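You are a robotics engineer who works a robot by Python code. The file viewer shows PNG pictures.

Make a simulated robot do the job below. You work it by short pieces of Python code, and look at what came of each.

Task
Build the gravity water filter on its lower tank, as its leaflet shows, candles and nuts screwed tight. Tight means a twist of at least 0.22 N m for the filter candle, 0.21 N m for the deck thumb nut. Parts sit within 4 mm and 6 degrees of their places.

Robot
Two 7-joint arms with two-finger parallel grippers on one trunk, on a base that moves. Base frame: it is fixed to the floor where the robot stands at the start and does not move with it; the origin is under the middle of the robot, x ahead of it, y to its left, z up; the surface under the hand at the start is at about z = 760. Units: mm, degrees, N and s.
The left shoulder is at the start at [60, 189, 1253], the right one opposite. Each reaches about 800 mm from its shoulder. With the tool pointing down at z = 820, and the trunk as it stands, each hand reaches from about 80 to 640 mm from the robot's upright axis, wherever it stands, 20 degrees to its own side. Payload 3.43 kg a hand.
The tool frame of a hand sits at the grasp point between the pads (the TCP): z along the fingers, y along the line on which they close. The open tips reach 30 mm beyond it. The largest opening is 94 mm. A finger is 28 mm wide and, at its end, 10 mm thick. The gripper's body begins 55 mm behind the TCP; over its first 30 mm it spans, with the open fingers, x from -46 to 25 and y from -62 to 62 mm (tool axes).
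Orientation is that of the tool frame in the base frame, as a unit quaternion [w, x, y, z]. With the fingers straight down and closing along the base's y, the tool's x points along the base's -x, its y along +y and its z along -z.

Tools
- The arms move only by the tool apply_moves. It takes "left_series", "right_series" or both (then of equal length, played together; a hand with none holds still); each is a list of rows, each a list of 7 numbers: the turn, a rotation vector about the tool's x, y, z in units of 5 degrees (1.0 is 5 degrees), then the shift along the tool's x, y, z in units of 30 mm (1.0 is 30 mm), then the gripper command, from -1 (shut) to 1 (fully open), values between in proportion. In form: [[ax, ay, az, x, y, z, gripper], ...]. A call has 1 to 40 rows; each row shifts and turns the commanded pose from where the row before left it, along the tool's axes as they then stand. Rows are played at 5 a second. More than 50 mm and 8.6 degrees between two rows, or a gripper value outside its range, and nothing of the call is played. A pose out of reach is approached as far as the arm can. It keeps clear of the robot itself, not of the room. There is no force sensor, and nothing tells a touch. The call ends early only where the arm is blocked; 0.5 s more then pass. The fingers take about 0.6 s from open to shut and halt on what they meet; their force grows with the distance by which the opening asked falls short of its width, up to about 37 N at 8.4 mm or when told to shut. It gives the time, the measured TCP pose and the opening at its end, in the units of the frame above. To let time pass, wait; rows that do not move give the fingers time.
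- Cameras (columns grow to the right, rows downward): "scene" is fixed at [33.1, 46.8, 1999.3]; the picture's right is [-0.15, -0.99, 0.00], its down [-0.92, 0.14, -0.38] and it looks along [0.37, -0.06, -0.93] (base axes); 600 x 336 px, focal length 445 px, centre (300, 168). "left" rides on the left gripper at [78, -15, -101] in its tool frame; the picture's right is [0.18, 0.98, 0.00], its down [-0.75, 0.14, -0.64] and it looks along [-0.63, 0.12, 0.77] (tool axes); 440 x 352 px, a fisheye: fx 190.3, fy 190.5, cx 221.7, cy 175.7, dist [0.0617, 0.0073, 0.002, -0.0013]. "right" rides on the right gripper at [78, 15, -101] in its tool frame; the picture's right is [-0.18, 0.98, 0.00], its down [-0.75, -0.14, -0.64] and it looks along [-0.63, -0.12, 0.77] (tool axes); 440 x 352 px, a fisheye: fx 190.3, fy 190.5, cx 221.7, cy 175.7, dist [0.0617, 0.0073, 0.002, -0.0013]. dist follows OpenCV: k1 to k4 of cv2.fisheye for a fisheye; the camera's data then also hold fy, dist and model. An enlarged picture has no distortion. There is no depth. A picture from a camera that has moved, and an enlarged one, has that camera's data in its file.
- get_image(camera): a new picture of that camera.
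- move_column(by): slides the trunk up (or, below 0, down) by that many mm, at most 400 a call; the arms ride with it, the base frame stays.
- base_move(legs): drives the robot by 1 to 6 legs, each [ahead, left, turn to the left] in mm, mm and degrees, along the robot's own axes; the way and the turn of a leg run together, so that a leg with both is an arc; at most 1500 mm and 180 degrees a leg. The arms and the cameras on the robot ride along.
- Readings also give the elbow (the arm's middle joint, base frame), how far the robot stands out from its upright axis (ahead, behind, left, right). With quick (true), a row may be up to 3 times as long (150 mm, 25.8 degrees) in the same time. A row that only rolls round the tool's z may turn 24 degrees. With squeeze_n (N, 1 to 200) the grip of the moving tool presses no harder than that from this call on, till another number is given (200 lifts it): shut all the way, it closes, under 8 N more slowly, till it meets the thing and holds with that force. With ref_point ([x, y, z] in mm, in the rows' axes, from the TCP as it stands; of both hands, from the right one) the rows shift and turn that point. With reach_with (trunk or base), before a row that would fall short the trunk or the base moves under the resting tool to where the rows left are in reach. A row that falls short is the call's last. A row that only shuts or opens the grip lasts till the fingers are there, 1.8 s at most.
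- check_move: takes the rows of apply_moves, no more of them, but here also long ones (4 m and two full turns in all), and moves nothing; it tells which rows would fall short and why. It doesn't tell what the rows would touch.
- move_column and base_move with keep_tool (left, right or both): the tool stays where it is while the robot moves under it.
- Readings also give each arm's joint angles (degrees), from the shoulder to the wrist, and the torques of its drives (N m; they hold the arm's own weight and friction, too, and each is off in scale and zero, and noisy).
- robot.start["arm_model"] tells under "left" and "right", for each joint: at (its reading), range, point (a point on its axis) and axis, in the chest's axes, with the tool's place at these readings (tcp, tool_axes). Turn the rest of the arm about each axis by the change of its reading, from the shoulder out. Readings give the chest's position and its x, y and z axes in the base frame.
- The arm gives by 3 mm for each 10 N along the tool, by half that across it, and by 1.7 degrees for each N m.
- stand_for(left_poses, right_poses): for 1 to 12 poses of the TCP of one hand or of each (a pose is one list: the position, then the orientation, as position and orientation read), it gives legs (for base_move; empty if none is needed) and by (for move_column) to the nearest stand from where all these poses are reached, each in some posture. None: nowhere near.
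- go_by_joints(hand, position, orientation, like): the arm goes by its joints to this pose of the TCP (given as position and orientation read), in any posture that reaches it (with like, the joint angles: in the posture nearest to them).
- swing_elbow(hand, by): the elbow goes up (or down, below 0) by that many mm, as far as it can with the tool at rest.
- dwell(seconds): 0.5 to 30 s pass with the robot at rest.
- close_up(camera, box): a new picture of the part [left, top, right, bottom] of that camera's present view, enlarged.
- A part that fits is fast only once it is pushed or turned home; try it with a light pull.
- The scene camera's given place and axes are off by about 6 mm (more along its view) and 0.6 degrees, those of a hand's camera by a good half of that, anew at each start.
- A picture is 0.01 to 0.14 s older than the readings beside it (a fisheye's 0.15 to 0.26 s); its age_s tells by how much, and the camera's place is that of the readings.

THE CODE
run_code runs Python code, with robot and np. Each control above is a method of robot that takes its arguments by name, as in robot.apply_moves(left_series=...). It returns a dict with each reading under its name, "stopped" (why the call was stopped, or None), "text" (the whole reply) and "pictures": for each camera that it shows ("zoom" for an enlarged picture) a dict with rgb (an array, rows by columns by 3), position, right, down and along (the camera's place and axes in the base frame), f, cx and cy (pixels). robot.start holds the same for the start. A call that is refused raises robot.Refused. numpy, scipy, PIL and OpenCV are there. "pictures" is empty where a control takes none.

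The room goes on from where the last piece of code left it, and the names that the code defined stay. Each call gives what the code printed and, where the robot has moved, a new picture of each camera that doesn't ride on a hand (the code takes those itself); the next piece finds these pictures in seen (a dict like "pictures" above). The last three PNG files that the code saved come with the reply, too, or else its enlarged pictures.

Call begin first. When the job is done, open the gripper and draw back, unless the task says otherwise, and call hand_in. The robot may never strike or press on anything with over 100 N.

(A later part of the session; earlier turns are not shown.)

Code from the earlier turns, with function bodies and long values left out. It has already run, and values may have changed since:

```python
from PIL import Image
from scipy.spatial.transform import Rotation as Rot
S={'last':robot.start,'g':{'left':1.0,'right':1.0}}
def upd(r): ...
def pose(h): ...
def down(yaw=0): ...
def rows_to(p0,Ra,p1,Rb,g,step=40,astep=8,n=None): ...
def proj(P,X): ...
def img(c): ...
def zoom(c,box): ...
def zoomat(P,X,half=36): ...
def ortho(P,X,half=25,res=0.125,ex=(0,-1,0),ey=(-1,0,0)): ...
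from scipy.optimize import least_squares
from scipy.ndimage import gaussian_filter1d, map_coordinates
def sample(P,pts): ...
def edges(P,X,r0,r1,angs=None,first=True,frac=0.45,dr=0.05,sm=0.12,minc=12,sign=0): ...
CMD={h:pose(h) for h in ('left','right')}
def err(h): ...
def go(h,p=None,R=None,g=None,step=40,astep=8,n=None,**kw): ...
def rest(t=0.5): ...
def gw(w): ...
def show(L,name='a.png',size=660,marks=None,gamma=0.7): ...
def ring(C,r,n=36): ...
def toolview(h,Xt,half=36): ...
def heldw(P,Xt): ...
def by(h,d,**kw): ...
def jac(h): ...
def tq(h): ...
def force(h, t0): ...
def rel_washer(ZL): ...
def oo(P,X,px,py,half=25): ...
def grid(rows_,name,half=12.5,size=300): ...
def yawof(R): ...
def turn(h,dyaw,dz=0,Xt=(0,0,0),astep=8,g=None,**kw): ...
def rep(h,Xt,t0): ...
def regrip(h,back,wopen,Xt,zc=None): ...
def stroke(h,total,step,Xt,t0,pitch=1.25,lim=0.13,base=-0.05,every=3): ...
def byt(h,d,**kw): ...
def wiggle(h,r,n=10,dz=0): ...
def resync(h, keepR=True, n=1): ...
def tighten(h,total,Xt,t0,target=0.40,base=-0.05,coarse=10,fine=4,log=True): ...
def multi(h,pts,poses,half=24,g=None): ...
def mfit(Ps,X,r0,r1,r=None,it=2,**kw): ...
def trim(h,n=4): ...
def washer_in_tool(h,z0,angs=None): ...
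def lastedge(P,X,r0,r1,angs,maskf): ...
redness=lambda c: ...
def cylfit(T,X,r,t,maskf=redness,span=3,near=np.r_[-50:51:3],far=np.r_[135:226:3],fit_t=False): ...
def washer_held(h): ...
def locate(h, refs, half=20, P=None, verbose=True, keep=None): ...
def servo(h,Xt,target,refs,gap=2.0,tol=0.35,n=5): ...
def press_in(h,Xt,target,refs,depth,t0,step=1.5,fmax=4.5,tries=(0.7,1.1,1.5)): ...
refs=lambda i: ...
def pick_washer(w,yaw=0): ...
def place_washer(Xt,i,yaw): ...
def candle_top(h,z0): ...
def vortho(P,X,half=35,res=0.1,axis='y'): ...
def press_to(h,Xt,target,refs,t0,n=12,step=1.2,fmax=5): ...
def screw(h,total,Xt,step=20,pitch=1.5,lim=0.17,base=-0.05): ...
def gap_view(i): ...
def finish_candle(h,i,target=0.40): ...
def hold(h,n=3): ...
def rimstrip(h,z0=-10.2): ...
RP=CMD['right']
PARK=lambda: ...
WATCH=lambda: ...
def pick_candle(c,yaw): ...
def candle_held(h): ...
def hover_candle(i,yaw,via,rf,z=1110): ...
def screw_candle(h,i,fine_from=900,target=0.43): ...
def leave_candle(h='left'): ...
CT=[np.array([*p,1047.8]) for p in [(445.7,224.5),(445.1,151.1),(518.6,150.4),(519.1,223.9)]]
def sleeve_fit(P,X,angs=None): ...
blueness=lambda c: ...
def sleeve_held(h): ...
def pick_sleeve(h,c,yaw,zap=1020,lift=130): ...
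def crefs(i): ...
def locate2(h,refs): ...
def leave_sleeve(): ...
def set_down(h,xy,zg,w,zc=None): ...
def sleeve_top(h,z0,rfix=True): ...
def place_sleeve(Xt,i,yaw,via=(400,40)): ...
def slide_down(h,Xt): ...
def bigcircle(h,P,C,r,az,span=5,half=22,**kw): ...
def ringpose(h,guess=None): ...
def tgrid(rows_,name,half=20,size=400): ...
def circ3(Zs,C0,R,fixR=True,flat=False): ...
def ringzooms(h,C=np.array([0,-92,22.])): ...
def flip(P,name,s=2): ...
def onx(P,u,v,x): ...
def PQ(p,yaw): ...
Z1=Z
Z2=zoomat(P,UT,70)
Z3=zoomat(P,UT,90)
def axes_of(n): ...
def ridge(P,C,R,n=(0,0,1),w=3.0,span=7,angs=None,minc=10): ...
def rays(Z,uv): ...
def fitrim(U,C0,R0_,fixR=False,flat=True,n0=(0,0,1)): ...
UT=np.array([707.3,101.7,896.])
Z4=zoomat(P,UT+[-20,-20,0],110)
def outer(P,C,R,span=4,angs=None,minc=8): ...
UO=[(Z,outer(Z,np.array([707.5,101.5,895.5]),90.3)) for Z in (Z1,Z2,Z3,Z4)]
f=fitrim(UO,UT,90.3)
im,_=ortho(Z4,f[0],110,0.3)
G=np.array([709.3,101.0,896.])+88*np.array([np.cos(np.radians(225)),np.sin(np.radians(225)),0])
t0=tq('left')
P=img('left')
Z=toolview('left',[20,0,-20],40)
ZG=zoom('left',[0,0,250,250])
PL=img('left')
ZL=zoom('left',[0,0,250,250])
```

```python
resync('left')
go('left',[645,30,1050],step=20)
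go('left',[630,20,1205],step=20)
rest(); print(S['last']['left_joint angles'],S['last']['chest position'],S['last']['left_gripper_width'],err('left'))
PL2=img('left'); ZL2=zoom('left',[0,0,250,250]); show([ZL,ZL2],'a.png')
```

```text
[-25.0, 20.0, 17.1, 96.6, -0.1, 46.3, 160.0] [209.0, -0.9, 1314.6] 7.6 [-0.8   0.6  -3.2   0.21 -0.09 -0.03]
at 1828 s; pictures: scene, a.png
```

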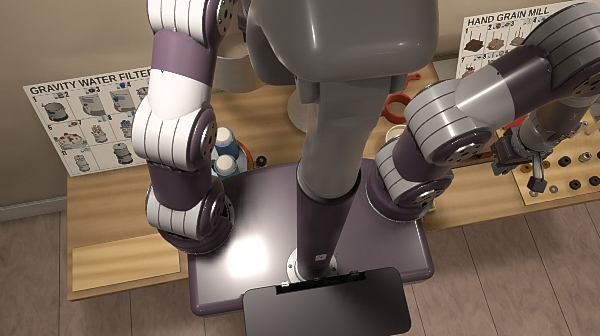

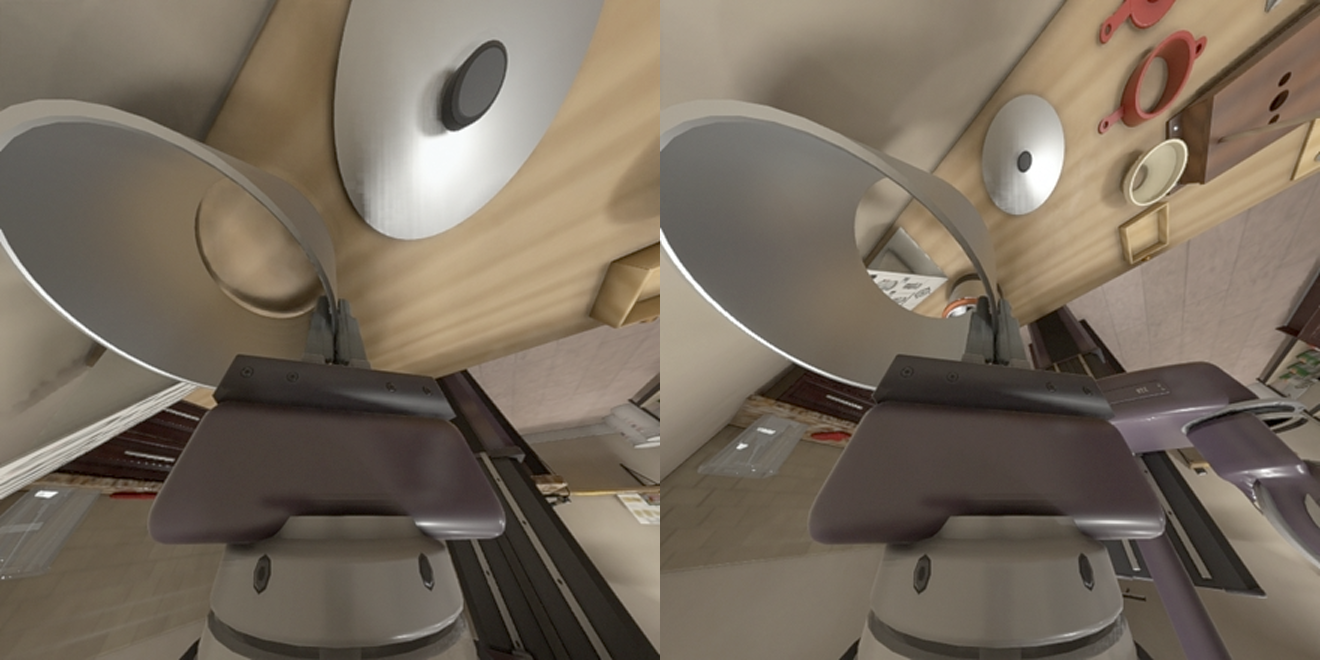

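```python
resync('left')
go('left',[575,15,1208],step=20)
go('left',[610,110,1208],down(0),astep=5)
print(S['last']['left_joint angles'])
r=upd(robot.base_move(legs=[[-210,0,0]])); rest(1.0); print(S['last']['text'])
for h in ('left','right'): CMD[h]=pose(h)
PL3=img('left'); ZL3=zoom('left',[0,0,250,250]); show([ZL2,ZL3],'a.png')
```

```text
[-13.0, 10.9, 20.1, 105.9, 0.0, 42.7, 13.1]
t: 1839.1
left_position: [405.0, 109.9, 1209.0]
left_orientation: [0.0, 0.002, 1.0, -0.001]
left_gripper_width: 7.7
left_joint angles: [-12.8, 10.9, 20.1, 105.9, 0.1, 42.9, 12.3]
left_joint torques: [0.04, -13.41, -7.07, -5.42, 0.21, -0.09, -0.06]
left_elbow: [198.9, 157.1, 1588.0]
right_position: [111.5, -451.6, 1119.3]
right_orientation: [0.003, 0.001, 1.0, -0.001]
right_gripper_width: 6.1
right_joint angles: [79.8, 3.1, 39.0, 118.1, 1.0, 19.5, -80.6]
right_joint torques: [0.11, -7.39, -7.51, -3.48, -0.05, 0.03, -0.09]
right_elbow: [86.1, -328.7, 1565.9]
trunk travel left (down, up): [-887.0, 103.0]
robot x, y, heading: [1.7, 0.0, -0.3]
stands out: [453.0, 230.0, 266.0, 500.0]
chest position: [2.1, -1.4, 1315.0]
chest axes: [[1.0, 0.0018, -0.0011], [-0.0018, 1.0, 0.0009], [0.0011, -0.0009, 1.0]]
at 1839 s; pictures: scene, a.png
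```

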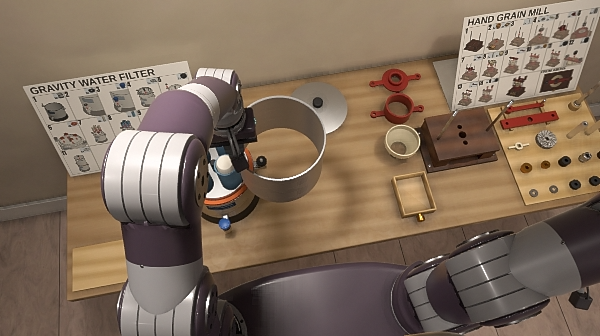

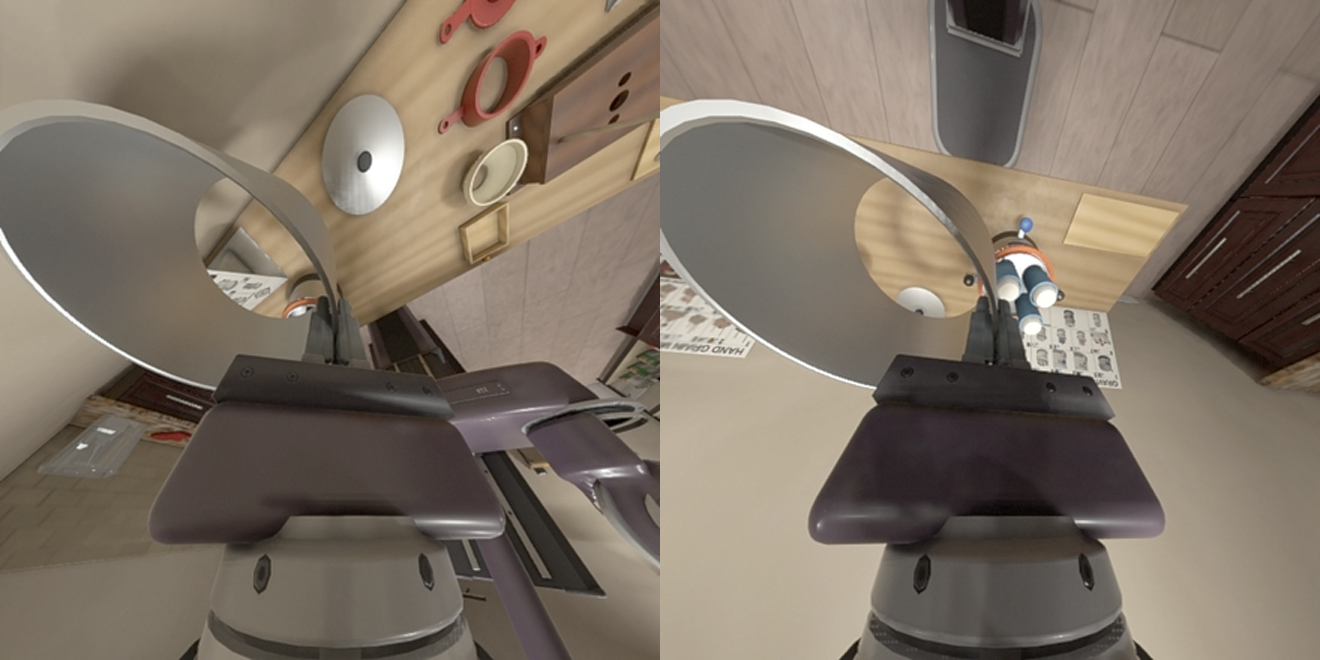

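```python
go('left',[405,110,1209],down(0),n=1); rest()
P=img('left'); T=P['tcp']
Ct=heldw(P,[0,-88,-20]); Cb=heldw(P,[0,-88,116.5])
Zb=zoomat(P,Cb,75)
Zt=[zoomat(P,Ct+90*np.array([np.cos(a),np.sin(a),0]),60) for a in np.radians([200,150,110,-30,-5])]
show([Zb],'a.png',marks=[ring(Cb,86.5,72),ring(Cb,90.5,72)],size=900)
show(Zt[:3],'b.png',marks=[ring(Ct,90.5,72)],size=500);show(Zt[3:],'c.png',marks=[ring(Ct,90.5,72)],size=500)
print(T,Ct,Cb)
```

```text
[ 404.68  110.09 1209.26] [ 404.29   22.13 1229.44] [ 404.56   21.86 1092.94]
at 1840 s; pictures: scene, a.png, b.png, c.png
```

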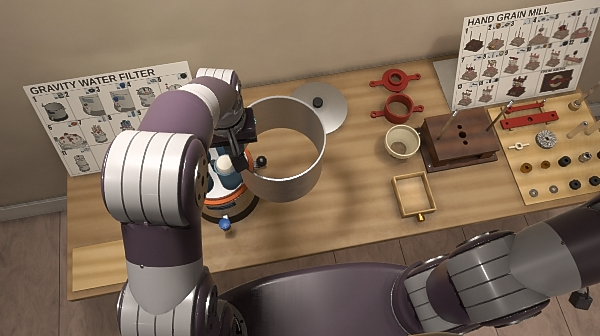

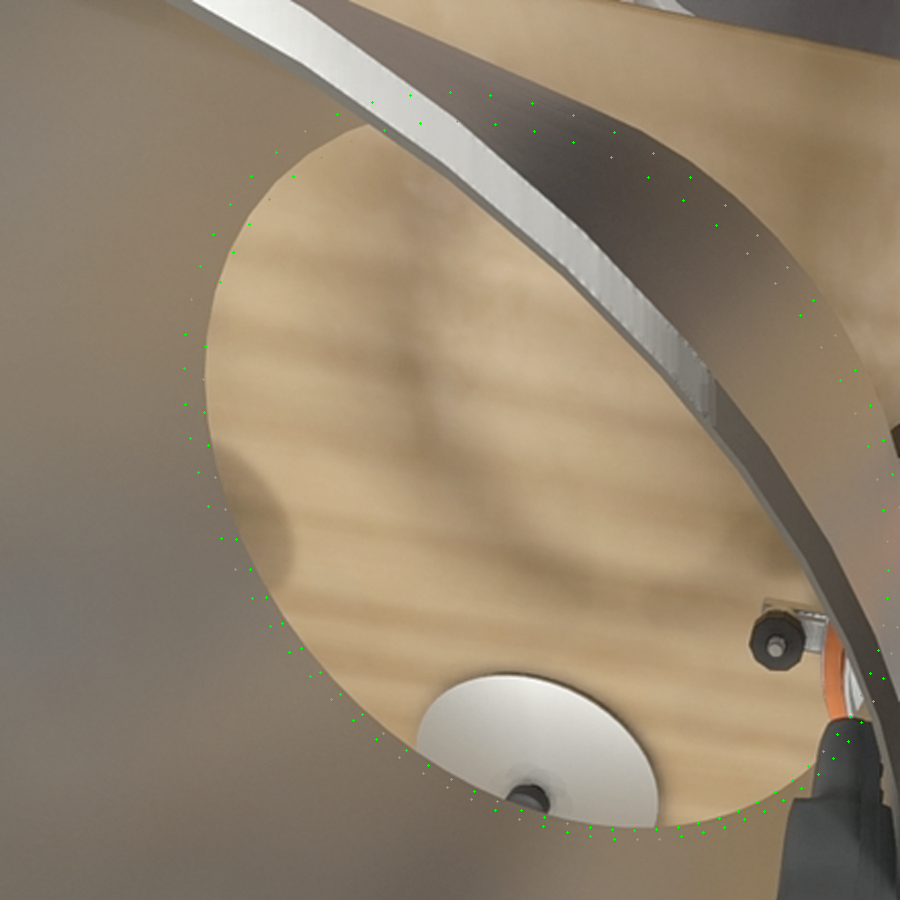

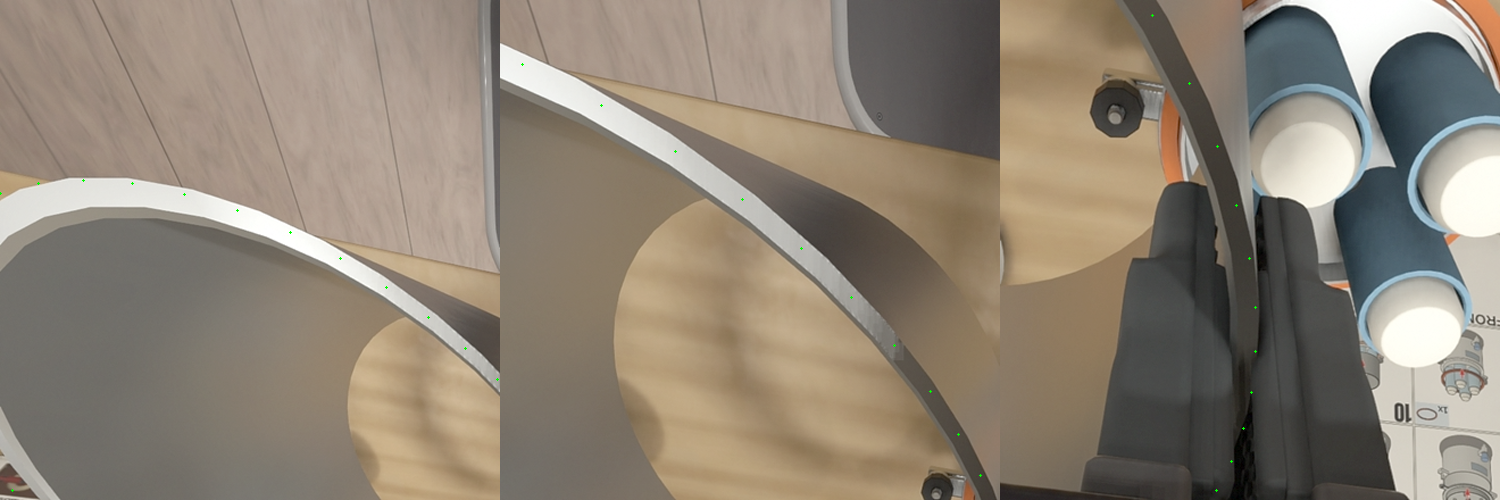

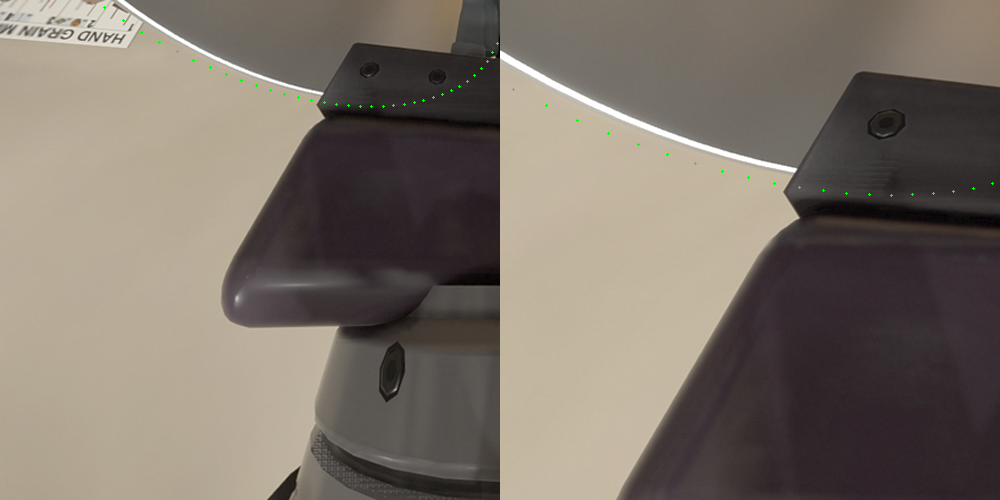

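```python
def cedges(P,C,n,r0,r1,angs,minc=6,frac=0.5,sm=0.2):
    e1,e2,n=axes_of(n); a=np.radians(angs); dr=0.05; rs=np.arange(r0,r1,dr if r1>r0 else -dr)
    D=np.cos(a)[:,None]*e1+np.sin(a)[:,None]*e2
    pts=np.array(C,float)+D[:,None,:]*rs[None,:,None]; col,ok=sample(P,pts)
    g=gaussian_filter1d(col,sm/dr,axis=1,order=1,mode='nearest')/dr; m=np.linalg.norm(g,axis=2); out=[]
    for i in range(len(a)):
        mm=m[i]
        if not ok[i].all() or mm.max()<minc: continue
        pk=[j for j in range(2,len(mm)-2) if mm[j]>=mm[j-1] and mm[j]>mm[j+1] and mm[j]>=frac*mm.max()]
        if pk: out.append(pts[i,pk[0]])
    return proj(P,np.array(out)) if out else np.zeros((0,2))
up=np.array([0,0,1.])
OBS=[('bi',Zb,cedges(Zb,Cb,up,80,92,np.r_[212:385:2],frac=0.99)),
     ('bo',Zb,cedges(Zb,Cb,up,97,88,np.r_[120:172:1],frac=0.99)),
     ('to',Zt[0],cedges(Zt[0],Ct,up,96,88,np.r_[170:225:1])),
     ('to',Zt[1],cedges(Zt[1],Ct,up,96,88,np.r_[150:185:1],frac=0.8)),
     ('to',Zt[2],cedges(Zt[2],Ct,up,96,88,np.r_[108:135:1],frac=0.8))]
def fitcyl(OBS,Cb0,fix=None,verbose=True):
    def model(x):
        n=np.array([x[3],x[4],1.]); n/=np.linalg.norm(n); return x[:3],n,x[5],x[6],x[7]
    def parts(x):
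        C,n,Ro,Ri,H=model(x); out=[]
        for k,Z,uv in OBS:
            c=C+n*H*(k[0]=='t'); d=rays(Z,uv); p=Z['position']+d*(((c-Z['position'])@n)/(d@n))[:,None]
            q=p-c; rr=np.linalg.norm(q,axis=1); q=c+q/rr[:,None]*(Ro if k[1]=='o' else Ri)
            tg=np.cross(n,q-c); nn=np.cross(d,tg); nn/=np.linalg.norm(nn,axis=1)[:,None]
            out.append(((q-Z['position'])*nn).sum(1))
        return out
    pri=np.array([90.5,86.5,136.5]) if fix is None else np.array(fix); w=np.array([0.5,0.5,0.4]) if fix is None else np.array([100,100,100])
    f=lambda x:np.concatenate(parts(x)+[(x[5:]-pri)*w])
    s=least_squares(f,np.r_[Cb0,0,0,pri],loss='soft_l1',f_scale=0.4); s=least_squares(f,s.x,loss='cauchy',f_scale=0.25)
    if verbose: print([(k,len(e),round(float(np.median(np.abs(e))),2)) for (k,_,_),e in zip(OBS,parts(s.x)) if len(e)])
    return model(s.x)
m=fitcyl(OBS,Cb); print(m, P['Rt'].T@(m[0]-P['tcp']), np.degrees(P['Rt'].T@m[1]))
m=fitcyl(OBS,Cb,fix=(90.5,86.5,136.5)); print(m, P['Rt'].T@(m[0]-P['tcp']), np.degrees(P['Rt'].T@m[1]))
PH=P
```

```text
[('bi', 87, 0.05), ('bo', 47, 0.05), ('to', 24, 0.03), ('to', 19, 0.02), ('to', 22, 0.12)]
(array([ 402.59,   23.43, 1093.89]), array([ 0.01, -0.01,  1.  ]), np.float64(90.42944589412963), np.float64(86.62752006993861), np.float64(133.45784799254446)) [  1.98 -86.44 115.54] [ -0.43  -0.46 -57.29]
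[('bi', 87, 0.09), ('bo', 47, 0.04), ('to', 24, 0.43), ('to', 19, 0.24), ('to', 22, 0.15)]
(array([ 402.68,   23.4 , 1093.76]), array([ 0.01, -0.  ,  1.  ]), np.float64(90.4999390959123), np.float64(86.50013797747023), np.float64(136.49995081592198)) [  1.88 -86.47 115.67] [ -0.43  -0.24 -57.29]
at 1840 s; pictures: none, as the robot has not moved
```

```python
print(RP)
XB=np.array([1.9,-86.5,115.6]); NB=np.array([-0.43,-0.4,-57.29]); NB/=np.linalg.norm(NB)
# turn the tool so that the tank's axis stands upright
R=down(0); n=R@NB; RT=Rot.from_rotvec(np.cross(n,[0,0,1.])).as_matrix()@R; print(RT@NB)
D0=np.array([482.7,187.1,0])
go('left',D0+[0,0,1088]-RT@XB,RT,step=20)
print(S['last']['left_joint angles'],err('left'))
go('right',[300,-450,1170],down(30)); WATCH()
PR=img('right'); P=img('left'); flip(PR,'a.png'); flip(P,'b.png'); print(err('left'),err('right'))
```

```text
(array([ 496.2 ,  -47.5 , 1026.26]), array([[-0.  , -1.  ,  0.  ],
       [-0.81, -0.  ,  0.59],
       [-0.59, -0.  , -0.81]]))
[ 0. -0.  1.]
[11.6, 25.2, 16.0, 88.5, 0.4, 49.8, -12.0] [-0.03  1.29  0.9   0.29 -0.03  0.  ]
[-0.43  1.29  0.2   0.29 -0.03  0.  ] [-1.2   3.3  -0.86 -0.15  0.05  0.1 ]
at 1849 s; pictures: scene, a.png, b.png
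```

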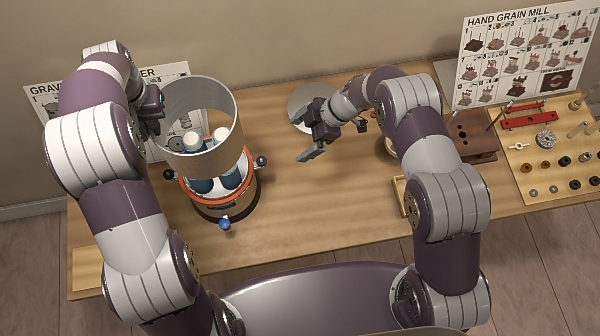

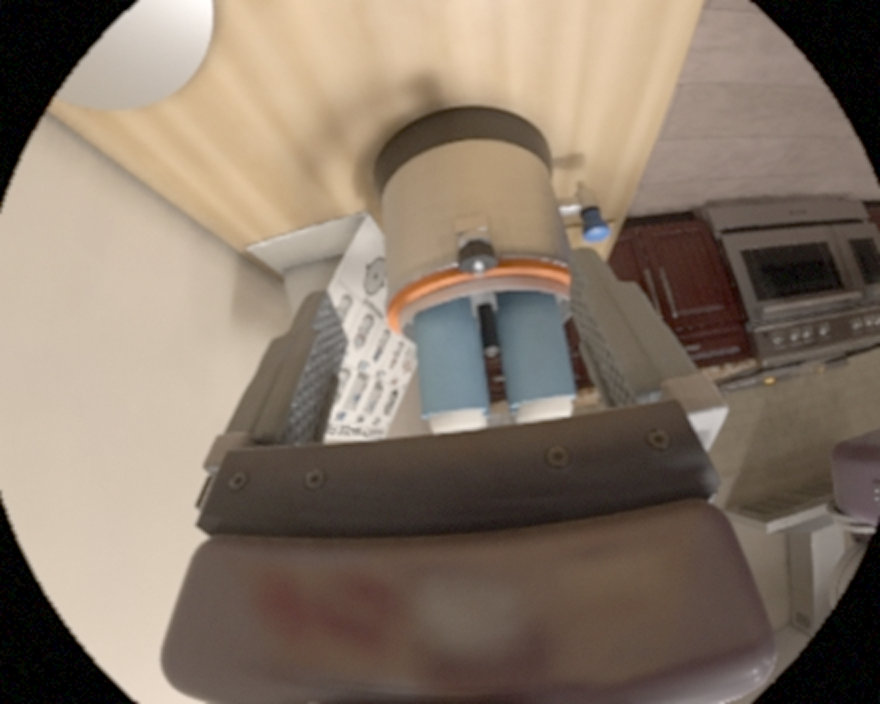

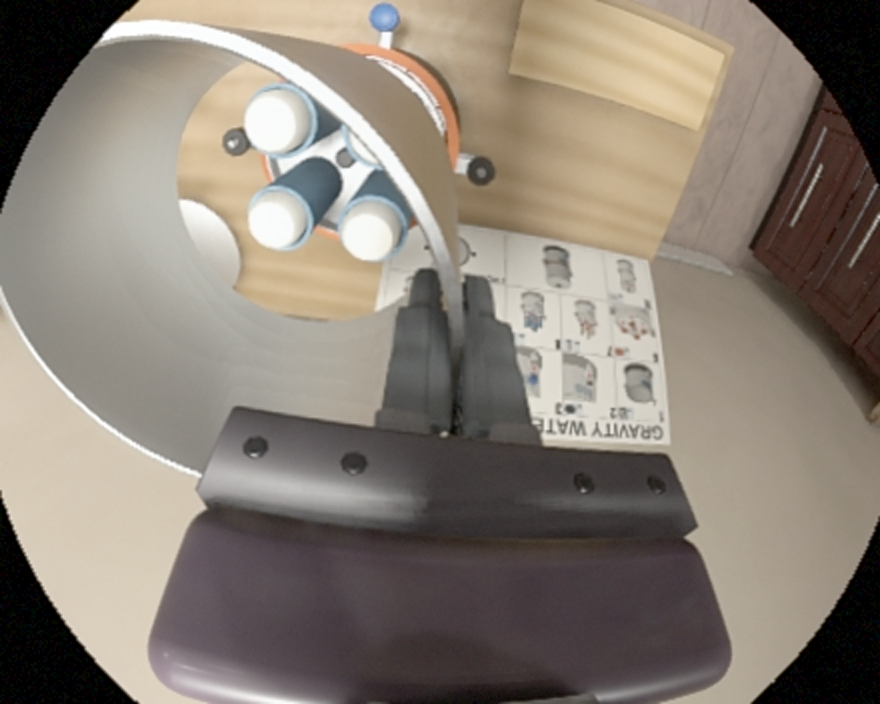

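```python
def where():
    rest(); Q=locate2('left',[(c,17.9) for c in CT]); B=Q['tcp']+Q['Rt']@XB
    print('n',Q['n'],'dl',np.round(Q['dl'],2),'bottom',np.round(B-D0,2),'tilt',np.round(np.degrees(Q['Rt']@NB)[:2],2)); return Q,B
Q,B=where()
e=err('left'); 
by('left',[D0[0]-B[0],D0[1]-B[1],-30],step=10)
Q,B=where()
Z=zoomat(Q,B,70); show([Z],'a.png',marks=[ring(B,86.5,72)]+[ring(c,17.9) for c in CT],size=800)
```

```text
n 3 dl [ 0.42 -0.46  0.  ] bottom [   0.4     1.36 1088.21] tilt [-0.03 -0.29]
n 3 dl [1.12 0.22 0.33] bottom [  -0.95   -0.56 1057.59] tilt [-0.03 -0.29]
at 1851 s; pictures: scene, a.png
```

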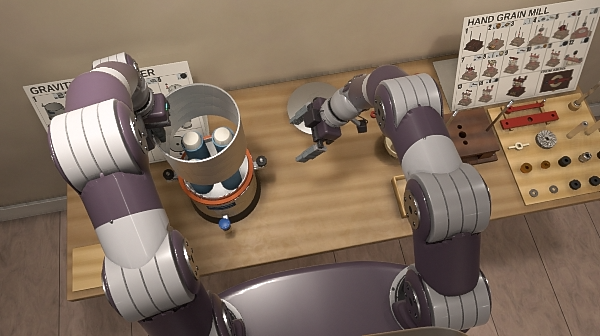

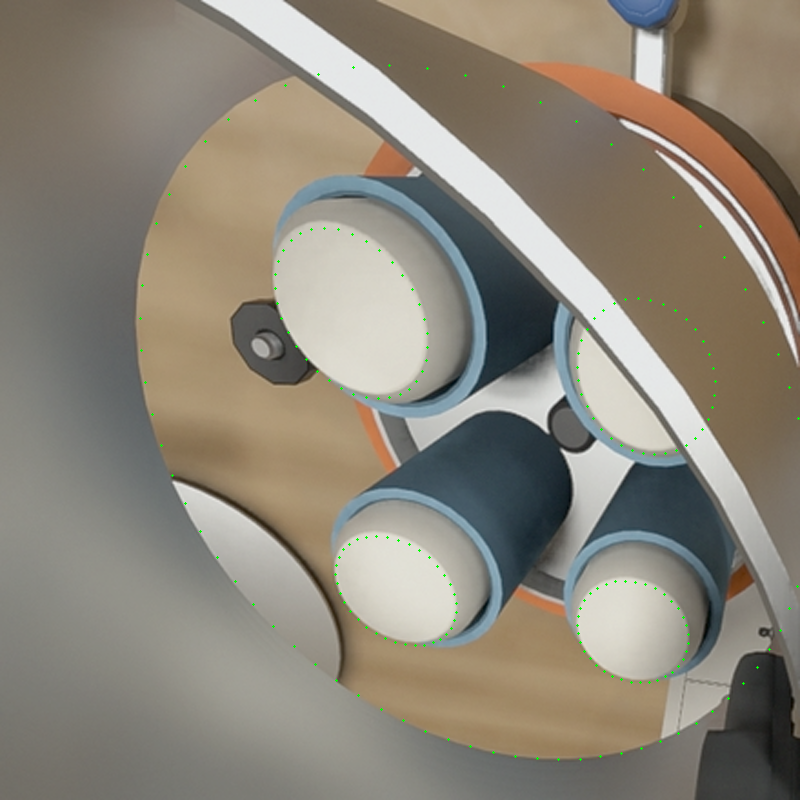

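```python
t0=tq('left')
by('left',[0.8,0.5,-45],step=10); Q,B=where(); print(force('left',t0))
by('left',[0,0,957-B[2]],step=10); Q,B=where(); print(force('left',t0))
PR=img('right'); ZR=zoomat(PR,D0+[0,-40,945],60)
ZLo=zoomat(Q,B+[-60,60,0],50)
show([ZR],'a.png',size=800,marks=[ring(B,90.5,72),ring(D0+[0,0,945],83.6,72)]); show([ZLo],'b.png',size=800,marks=[ring(B,90.5,72)])
```

```text
n 4 dl [ 0.35 -0.55  0.89] bottom [  -0.57   -1.38 1012.8 ] tilt [-0.03 -0.29]
[ 1.81  0.47 -1.87]
n 4 dl [ 0.45 -0.62  1.29] bottom [  1.83  -0.26 958.1 ] tilt [-0.03 -0.29]
[ 3.32  0.43 -4.17]
at 1855 s; pictures: scene, a.png, b.png
```

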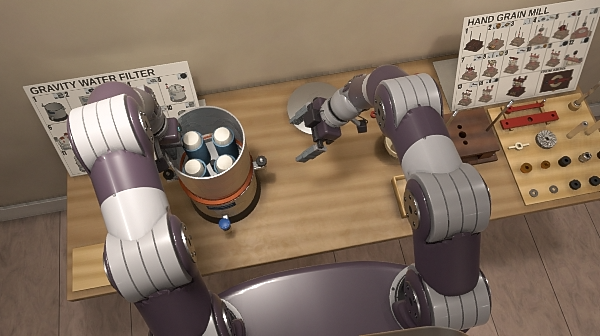

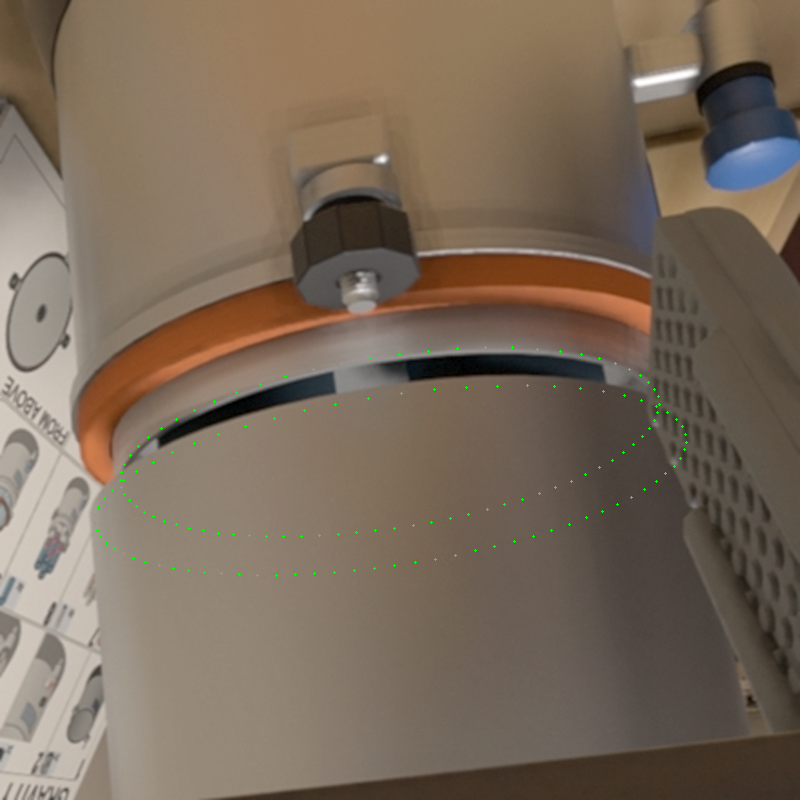

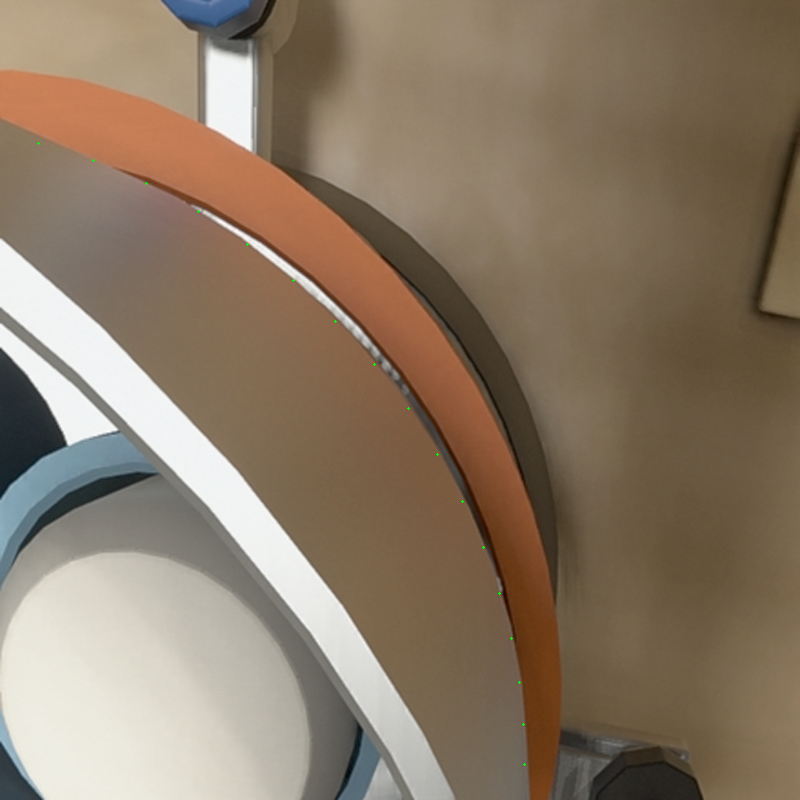

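```python
by('left',[-1.6,0.3,-6],step=5); Q,B=where(); t0=tq('left')
def side(name):
    PR=img('right'); ZR=zoomat(PR,D0+[0,-40,945],55); return ZR
A=side('a')
if np.hypot(*(B-D0)[:2])>0.7:
    by('left',[D0[0]-B[0],D0[1]-B[1],-1.5],n=1); Q,B=where()
for i in range(3):
    by('left',[0,0,-3.5],n=1); rest(); F=force('left',t0); print(np.round(F,1),err('left'))
    if F[2]>7 or np.hypot(F[0],F[1])>7: break
Q,B=where(); A2=side('b'); show([A,A2],'a.png')
```

```text
n 4 dl [ 0.33 -0.35  0.1 ] bottom [ -0.6    0.26 951.71] tilt [-0.03 -0.29]
[-0.   0.1  0.2] [ 0.37  1.26 -0.3   0.29 -0.03  0.  ]
[-0.2 -0.   0.5] [-0.43  1.16  0.2   0.29 -0.03  0.  ]
[ 0.1  0.1 -0.1] [-0.73 -1.04 -0.4   0.29 -0.03  0.  ]
n 4 dl [0.92 0.06 0.75] bottom [ -0.71  -0.17 941.16] tilt [-0.03 -0.29]
at 1860 s; pictures: scene, a.png
```

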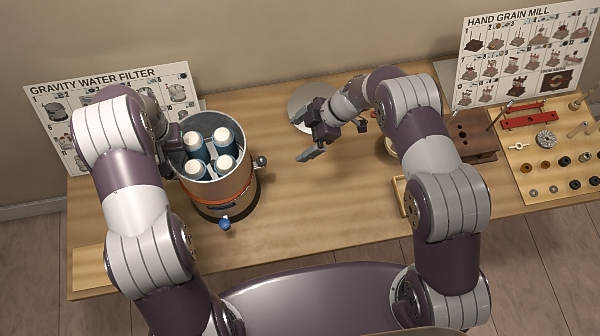

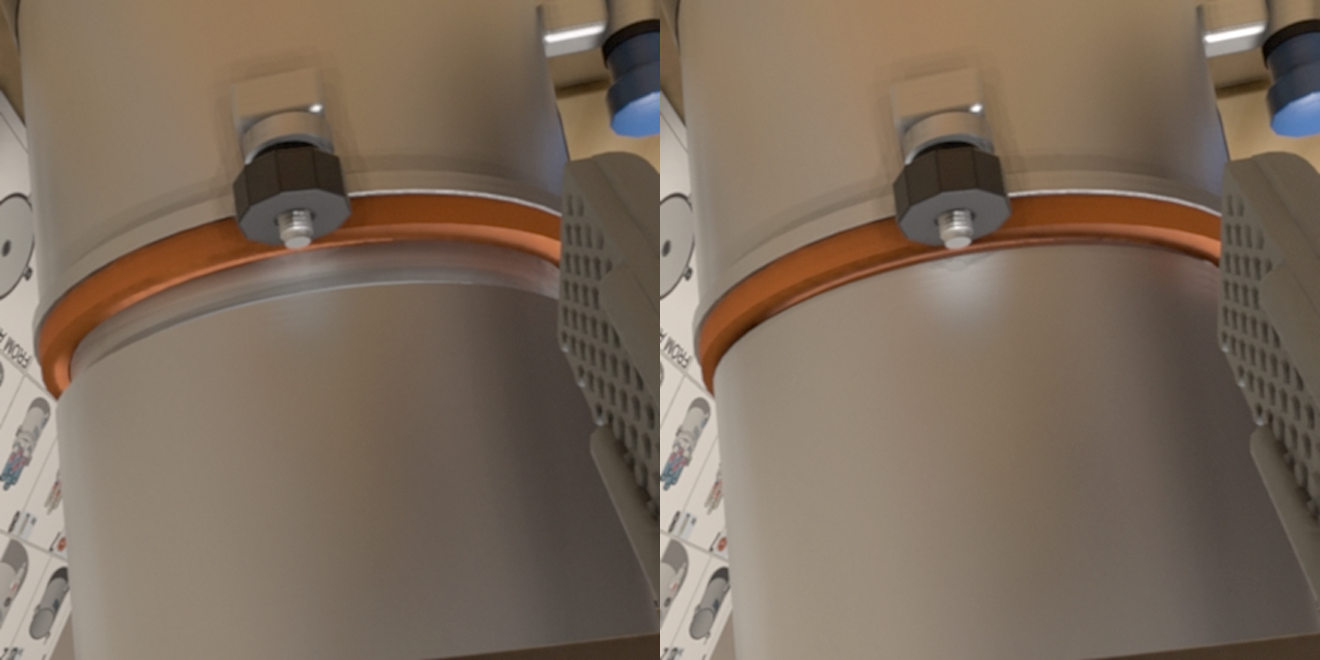

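```python
for i in range(7):
    by('left',[0.15,0,-2],n=1); rest(); F=force('left',t0); print(np.round(F,1),err('left'),np.round((pose('left')[0]+pose('left')[1]@XB)-D0,1))
    if F[2]>4.5 or np.hypot(F[0],F[1])>7: break
Q,B=where(); A3=side('b'); show([A2,A3],'a.png')
ZLo=zoomat(Q,B+[-60,60,0],50); show([ZLo],'b.png'); flip(Q,'c.png')
```

```text
[ 0.2 -0.1 -0.2] [-0.38  0.26  0.3   0.29 -0.03  0.  ] [ -1.4   0.3 938.6]
[ 0.4  0.  -0.5] [ 0.27 -0.44  0.5   0.17 -0.03  0.  ] [ -0.6  -0.7 936.9]
[2.7 1.  2.2] [ 0.52  0.36  0.5  -0.06 -0.03  0.11] [ -0.   -0.3 935.3]
[-0.3  0.2  7.7] [ 0.77  0.06  2.2  -0.06  0.2   0.11] [ -0.1  -0.6 935. ]
n 4 dl [ 0.46 -0.77  0.52] bottom [ -0.61  -0.37 936.66] tilt [0.2  0.06]
at 1865 s; pictures: scene, a.png, b.png, c.png
```

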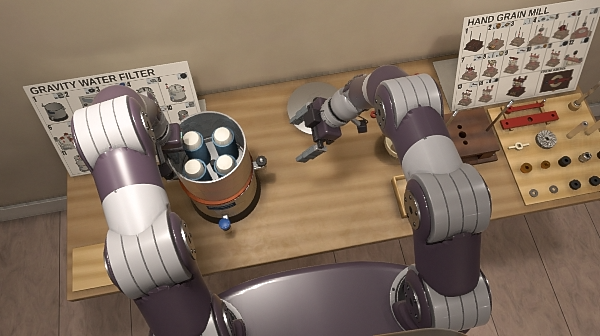

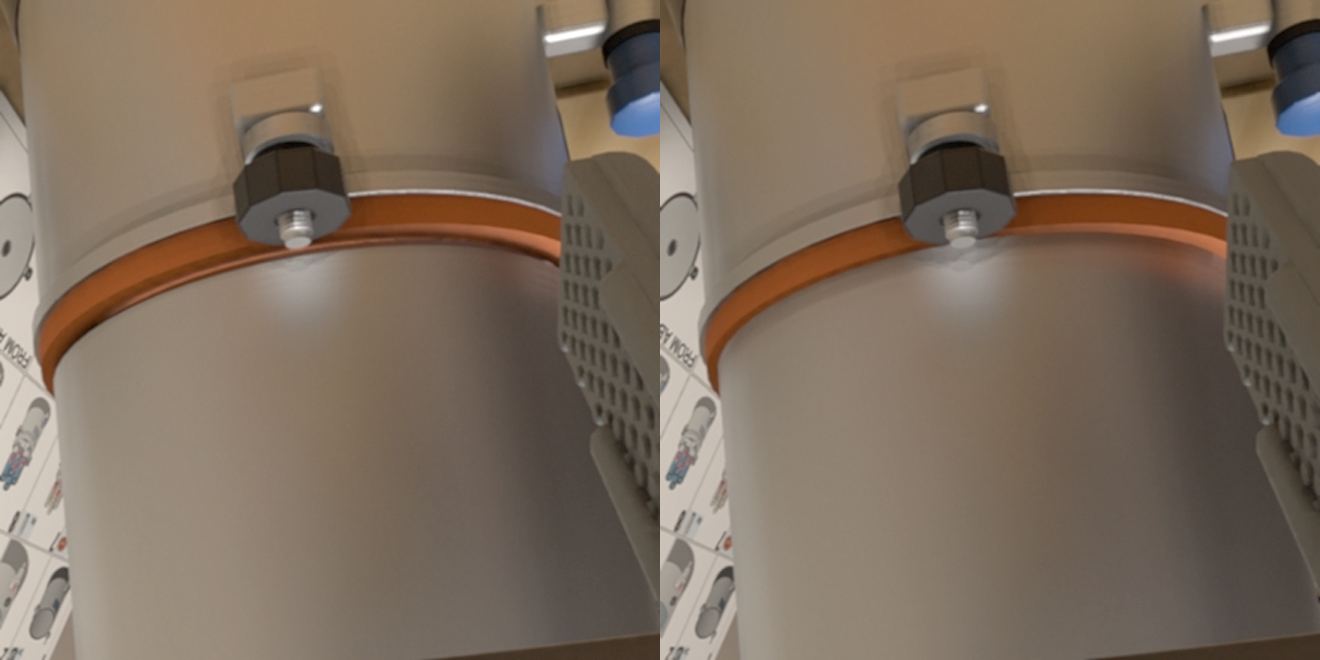

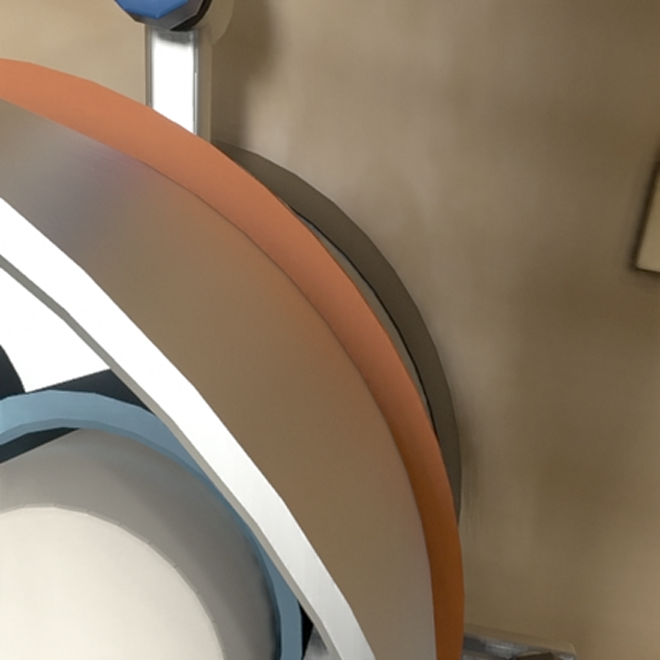

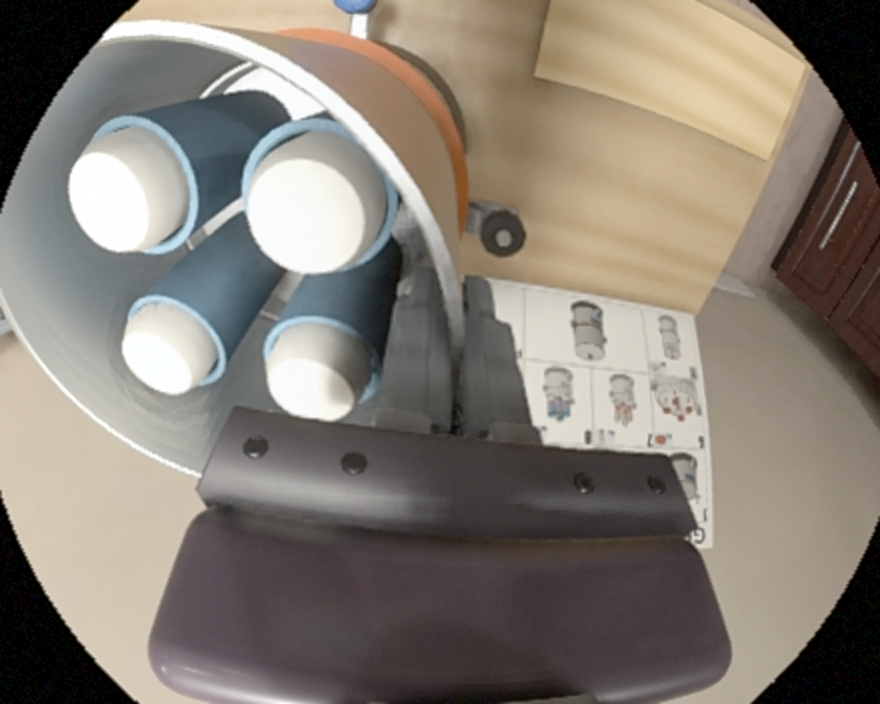

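```python
by('left',[0,0,1.2],n=1)
go('left',g=gw(17),n=1); rest(); print(S['last']['left_gripper_width'],force('left',t0))
by('left',[0,0,30],step=10); rest(); print(force('left',t0))
by('left',[0,0,60],step=20); rest()
P=img('left'); flip(P,'b.png'); A4=side('b'); show([A3,A4],'a.png')
```

```text
16.3 [-0.06 -0.1   4.41]
[-1.54 -0.51  6.4 ]
at 1869 s; pictures: scene, b.png, a.png
```

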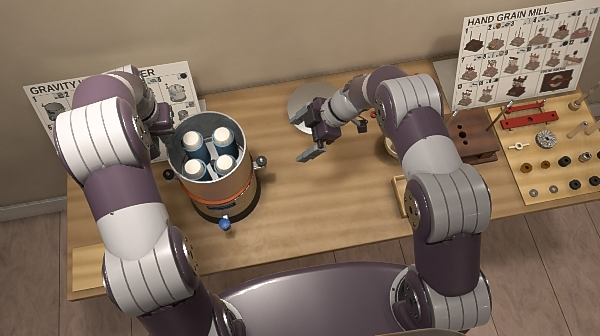

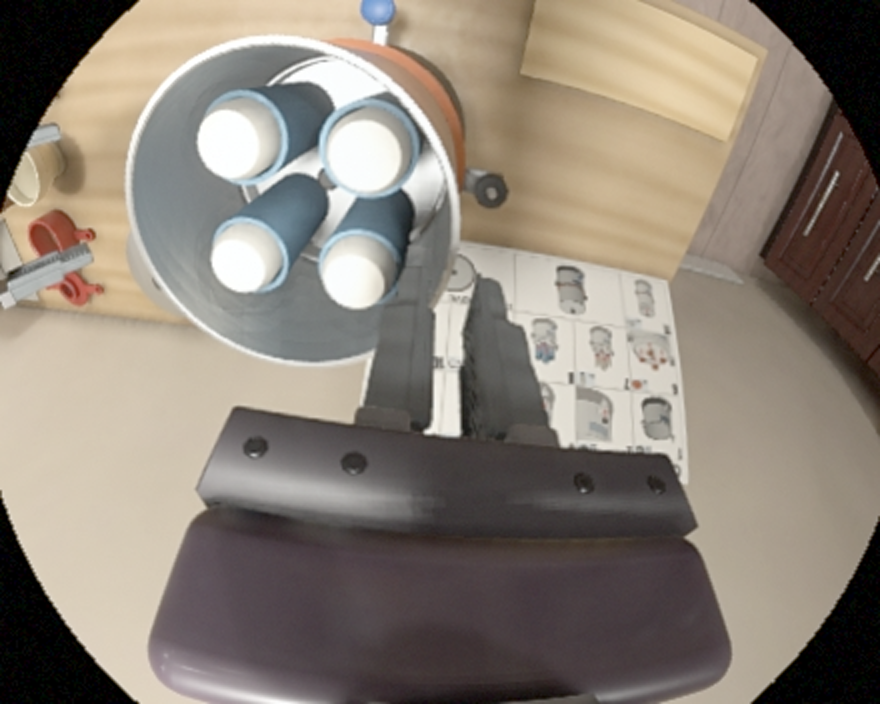

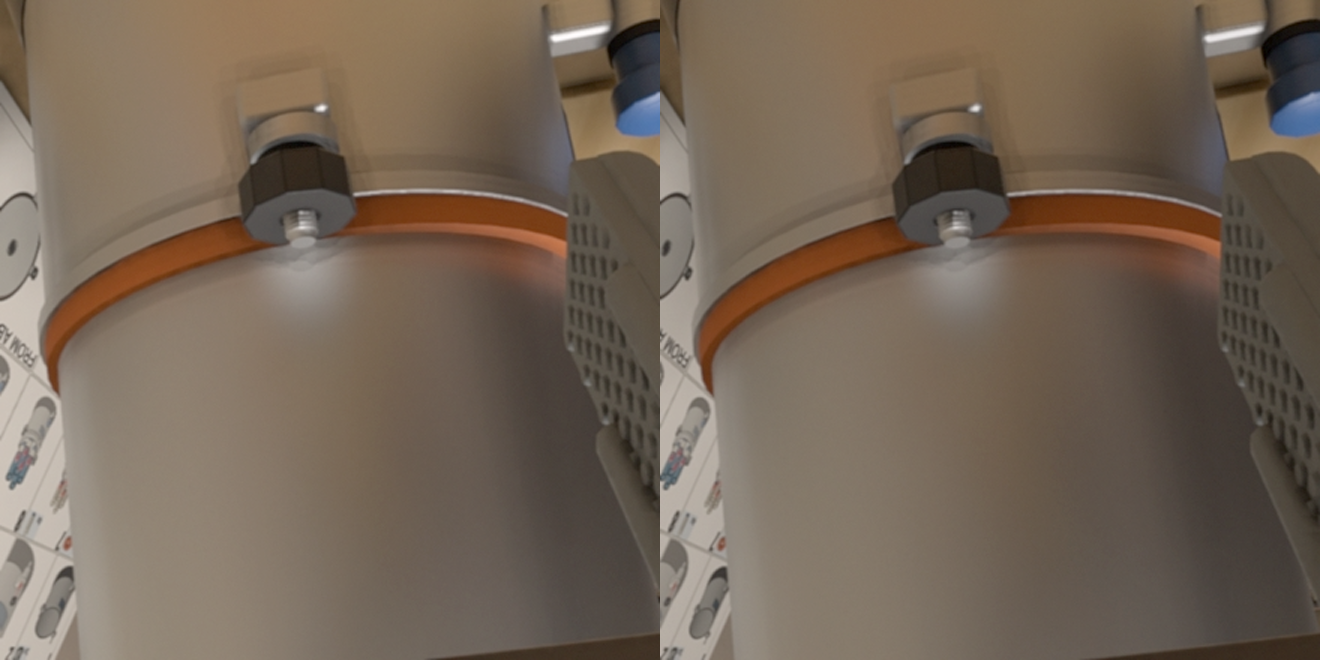

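```python
TT=D0+[0,0,1069.]; UU=[];ZZ=[]
for p,yaw in (([484,274,1150],0),([500,200,1170],0),([480,170,1170],60),([470,210,1170],-50)):
    go('left',p,down(yaw),g=1); rest(); Q=locate2('left',[(c,17.9) for c in CT])
    Z=zoomat(Q,TT,100); Z['position']=Z['position']+Q['dl']
    u=outer(Z,TT,90.5); UU.append((Z,u)); ZZ.append(Z); print(Q['n'],Q['dl'],len(u),fitrim([(Z,u)],TT,90.5,fixR=True))
f=fitrim(UU,TT,90.5,flat=False); print(f,np.degrees(f[1]))
show(ZZ[1:3],'a.png',marks=[ring(f[0],f[2],48)])
```

```text
4 [ 0.47 -0.62  0.  ] 109 (array([ 482.48,  186.79, 1070.89]), array([0., 0., 1.]), np.float64(90.49999544754193), 0.6785714285714286, 112)
4 [ 0.07 -0.54 -0.21] 118 (array([ 482.75,  186.52, 1070.71]), array([-0., -0.,  1.]), np.float64(90.49999610505577), 0.7272727272727273, 121)
4 [0.61 0.02 0.42] 115 (array([ 482.69,  186.44, 1070.37]), array([ 0., -0.,  1.]), np.float64(90.4999954647468), 0.6779661016949152, 118)
4 [0.51 0.23 0.66] 117 (array([ 482.3 ,  186.5 , 1067.59]), array([ 0., -0.,  1.]), np.float64(90.4999911371957), 0.30833333333333335, 120)
(array([ 482.78,  186.53, 1070.23]), array([ 0., -0.,  1.]), np.float64(90.63304642344875), 0.6209150326797386, 459) [ 0.1  -0.01 57.3 ]
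at 1878 s; pictures: scene, a.png
```

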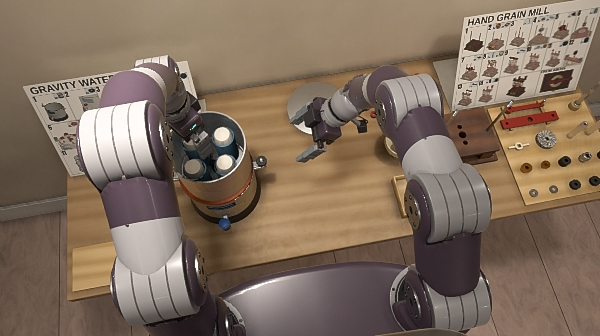

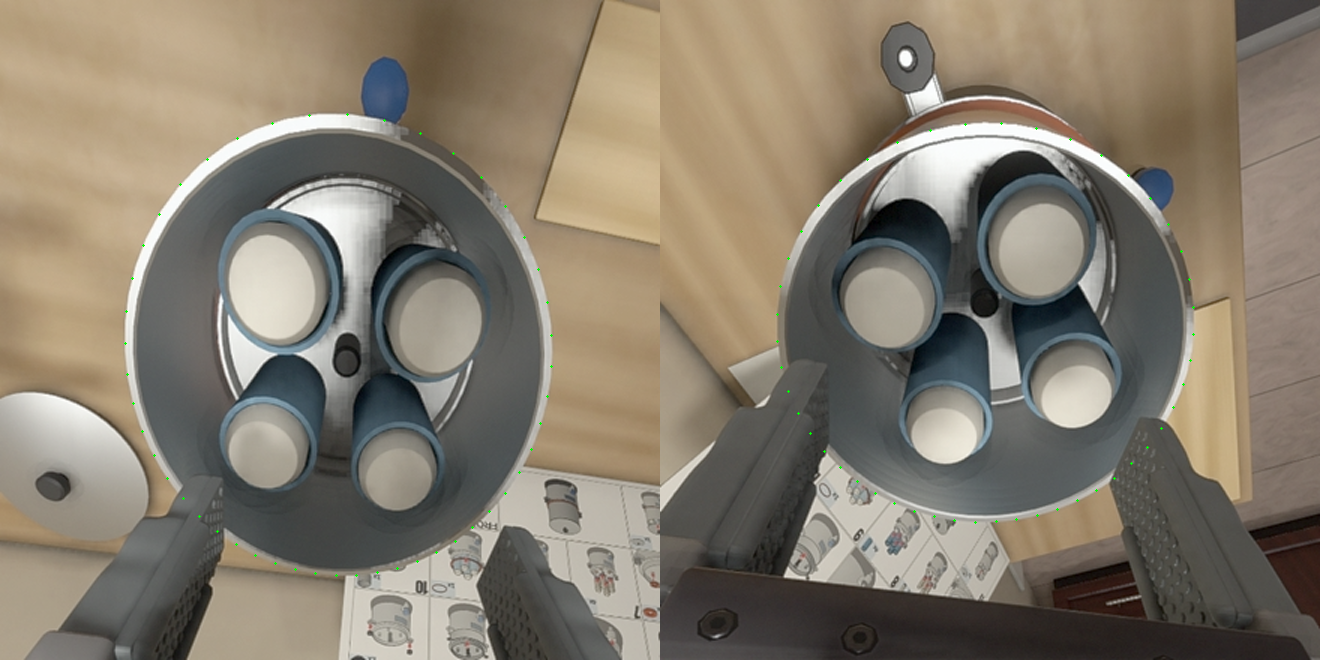

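```python
TT=np.array([482.7,186.6,1070.3])
go('left',[470,260,1200],down(0)); go('left',[290,470,1200],down(0))
go('right',[420,-250,1150],down(60)); go('right',[330,-220,1160],down(0))
r=upd(robot.base_move(legs=[[215,0,0]])); rest(1.0); print(S['last']['text'])
for h in ('left','right'): CMD[h]=pose(h)
LK=np.array([715.7,-122.9,800.5])
c=robot.check_move(right_series=rows_to(*CMD['right'],np.array([690,-123,950.]),down(0),1,step=200)+rows_to(np.array([690,-123,950.]),down(0),LK+[0,0,10],down(0),1,step=200)); print(c['text'])
```

```text
t: 1890.0
left_position: [506.5, 471.2, 1199.2]
left_orientation: [-0.002, 0.004, 1.0, 0.0]
left_gripper_width: 93.6
left_joint angles: [50.8, 12.6, 22.8, 101.5, -0.1, 43.2, -51.3]
left_joint torques: [-0.01, -12.09, -6.08, -4.33, 0.01, 0.02, -0.06]
left_elbow: [376.1, 309.1, 1577.7]
right_position: [541.3, -218.8, 1160.9]
right_orientation: [-0.001, -0.001, 1.0, -0.002]
right_gripper_width: 93.7
right_joint angles: [6.3, -2.1, 35.0, 118.9, -0.6, 28.2, -5.9]
right_joint torques: [0.04, -7.11, -7.29, -3.95, -0.04, 0.02, -0.1]
right_elbow: [384.1, -201.1, 1589.6]
trunk travel left (down, up): [-887.0, 103.0]
robot x, y, heading: [215.4, 0.0, 0.1]
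stands out: [373.0, 239.0, 534.0, 280.0]
chest position: [216.3, 0.7, 1313.9]
chest axes: [[1.0, 0.0004, -0.0007], [-0.0004, 1.0, -0.0007], [0.0007, 0.0007, 1.0]]
every row is in reach
at 1890 s; pictures: scene
```

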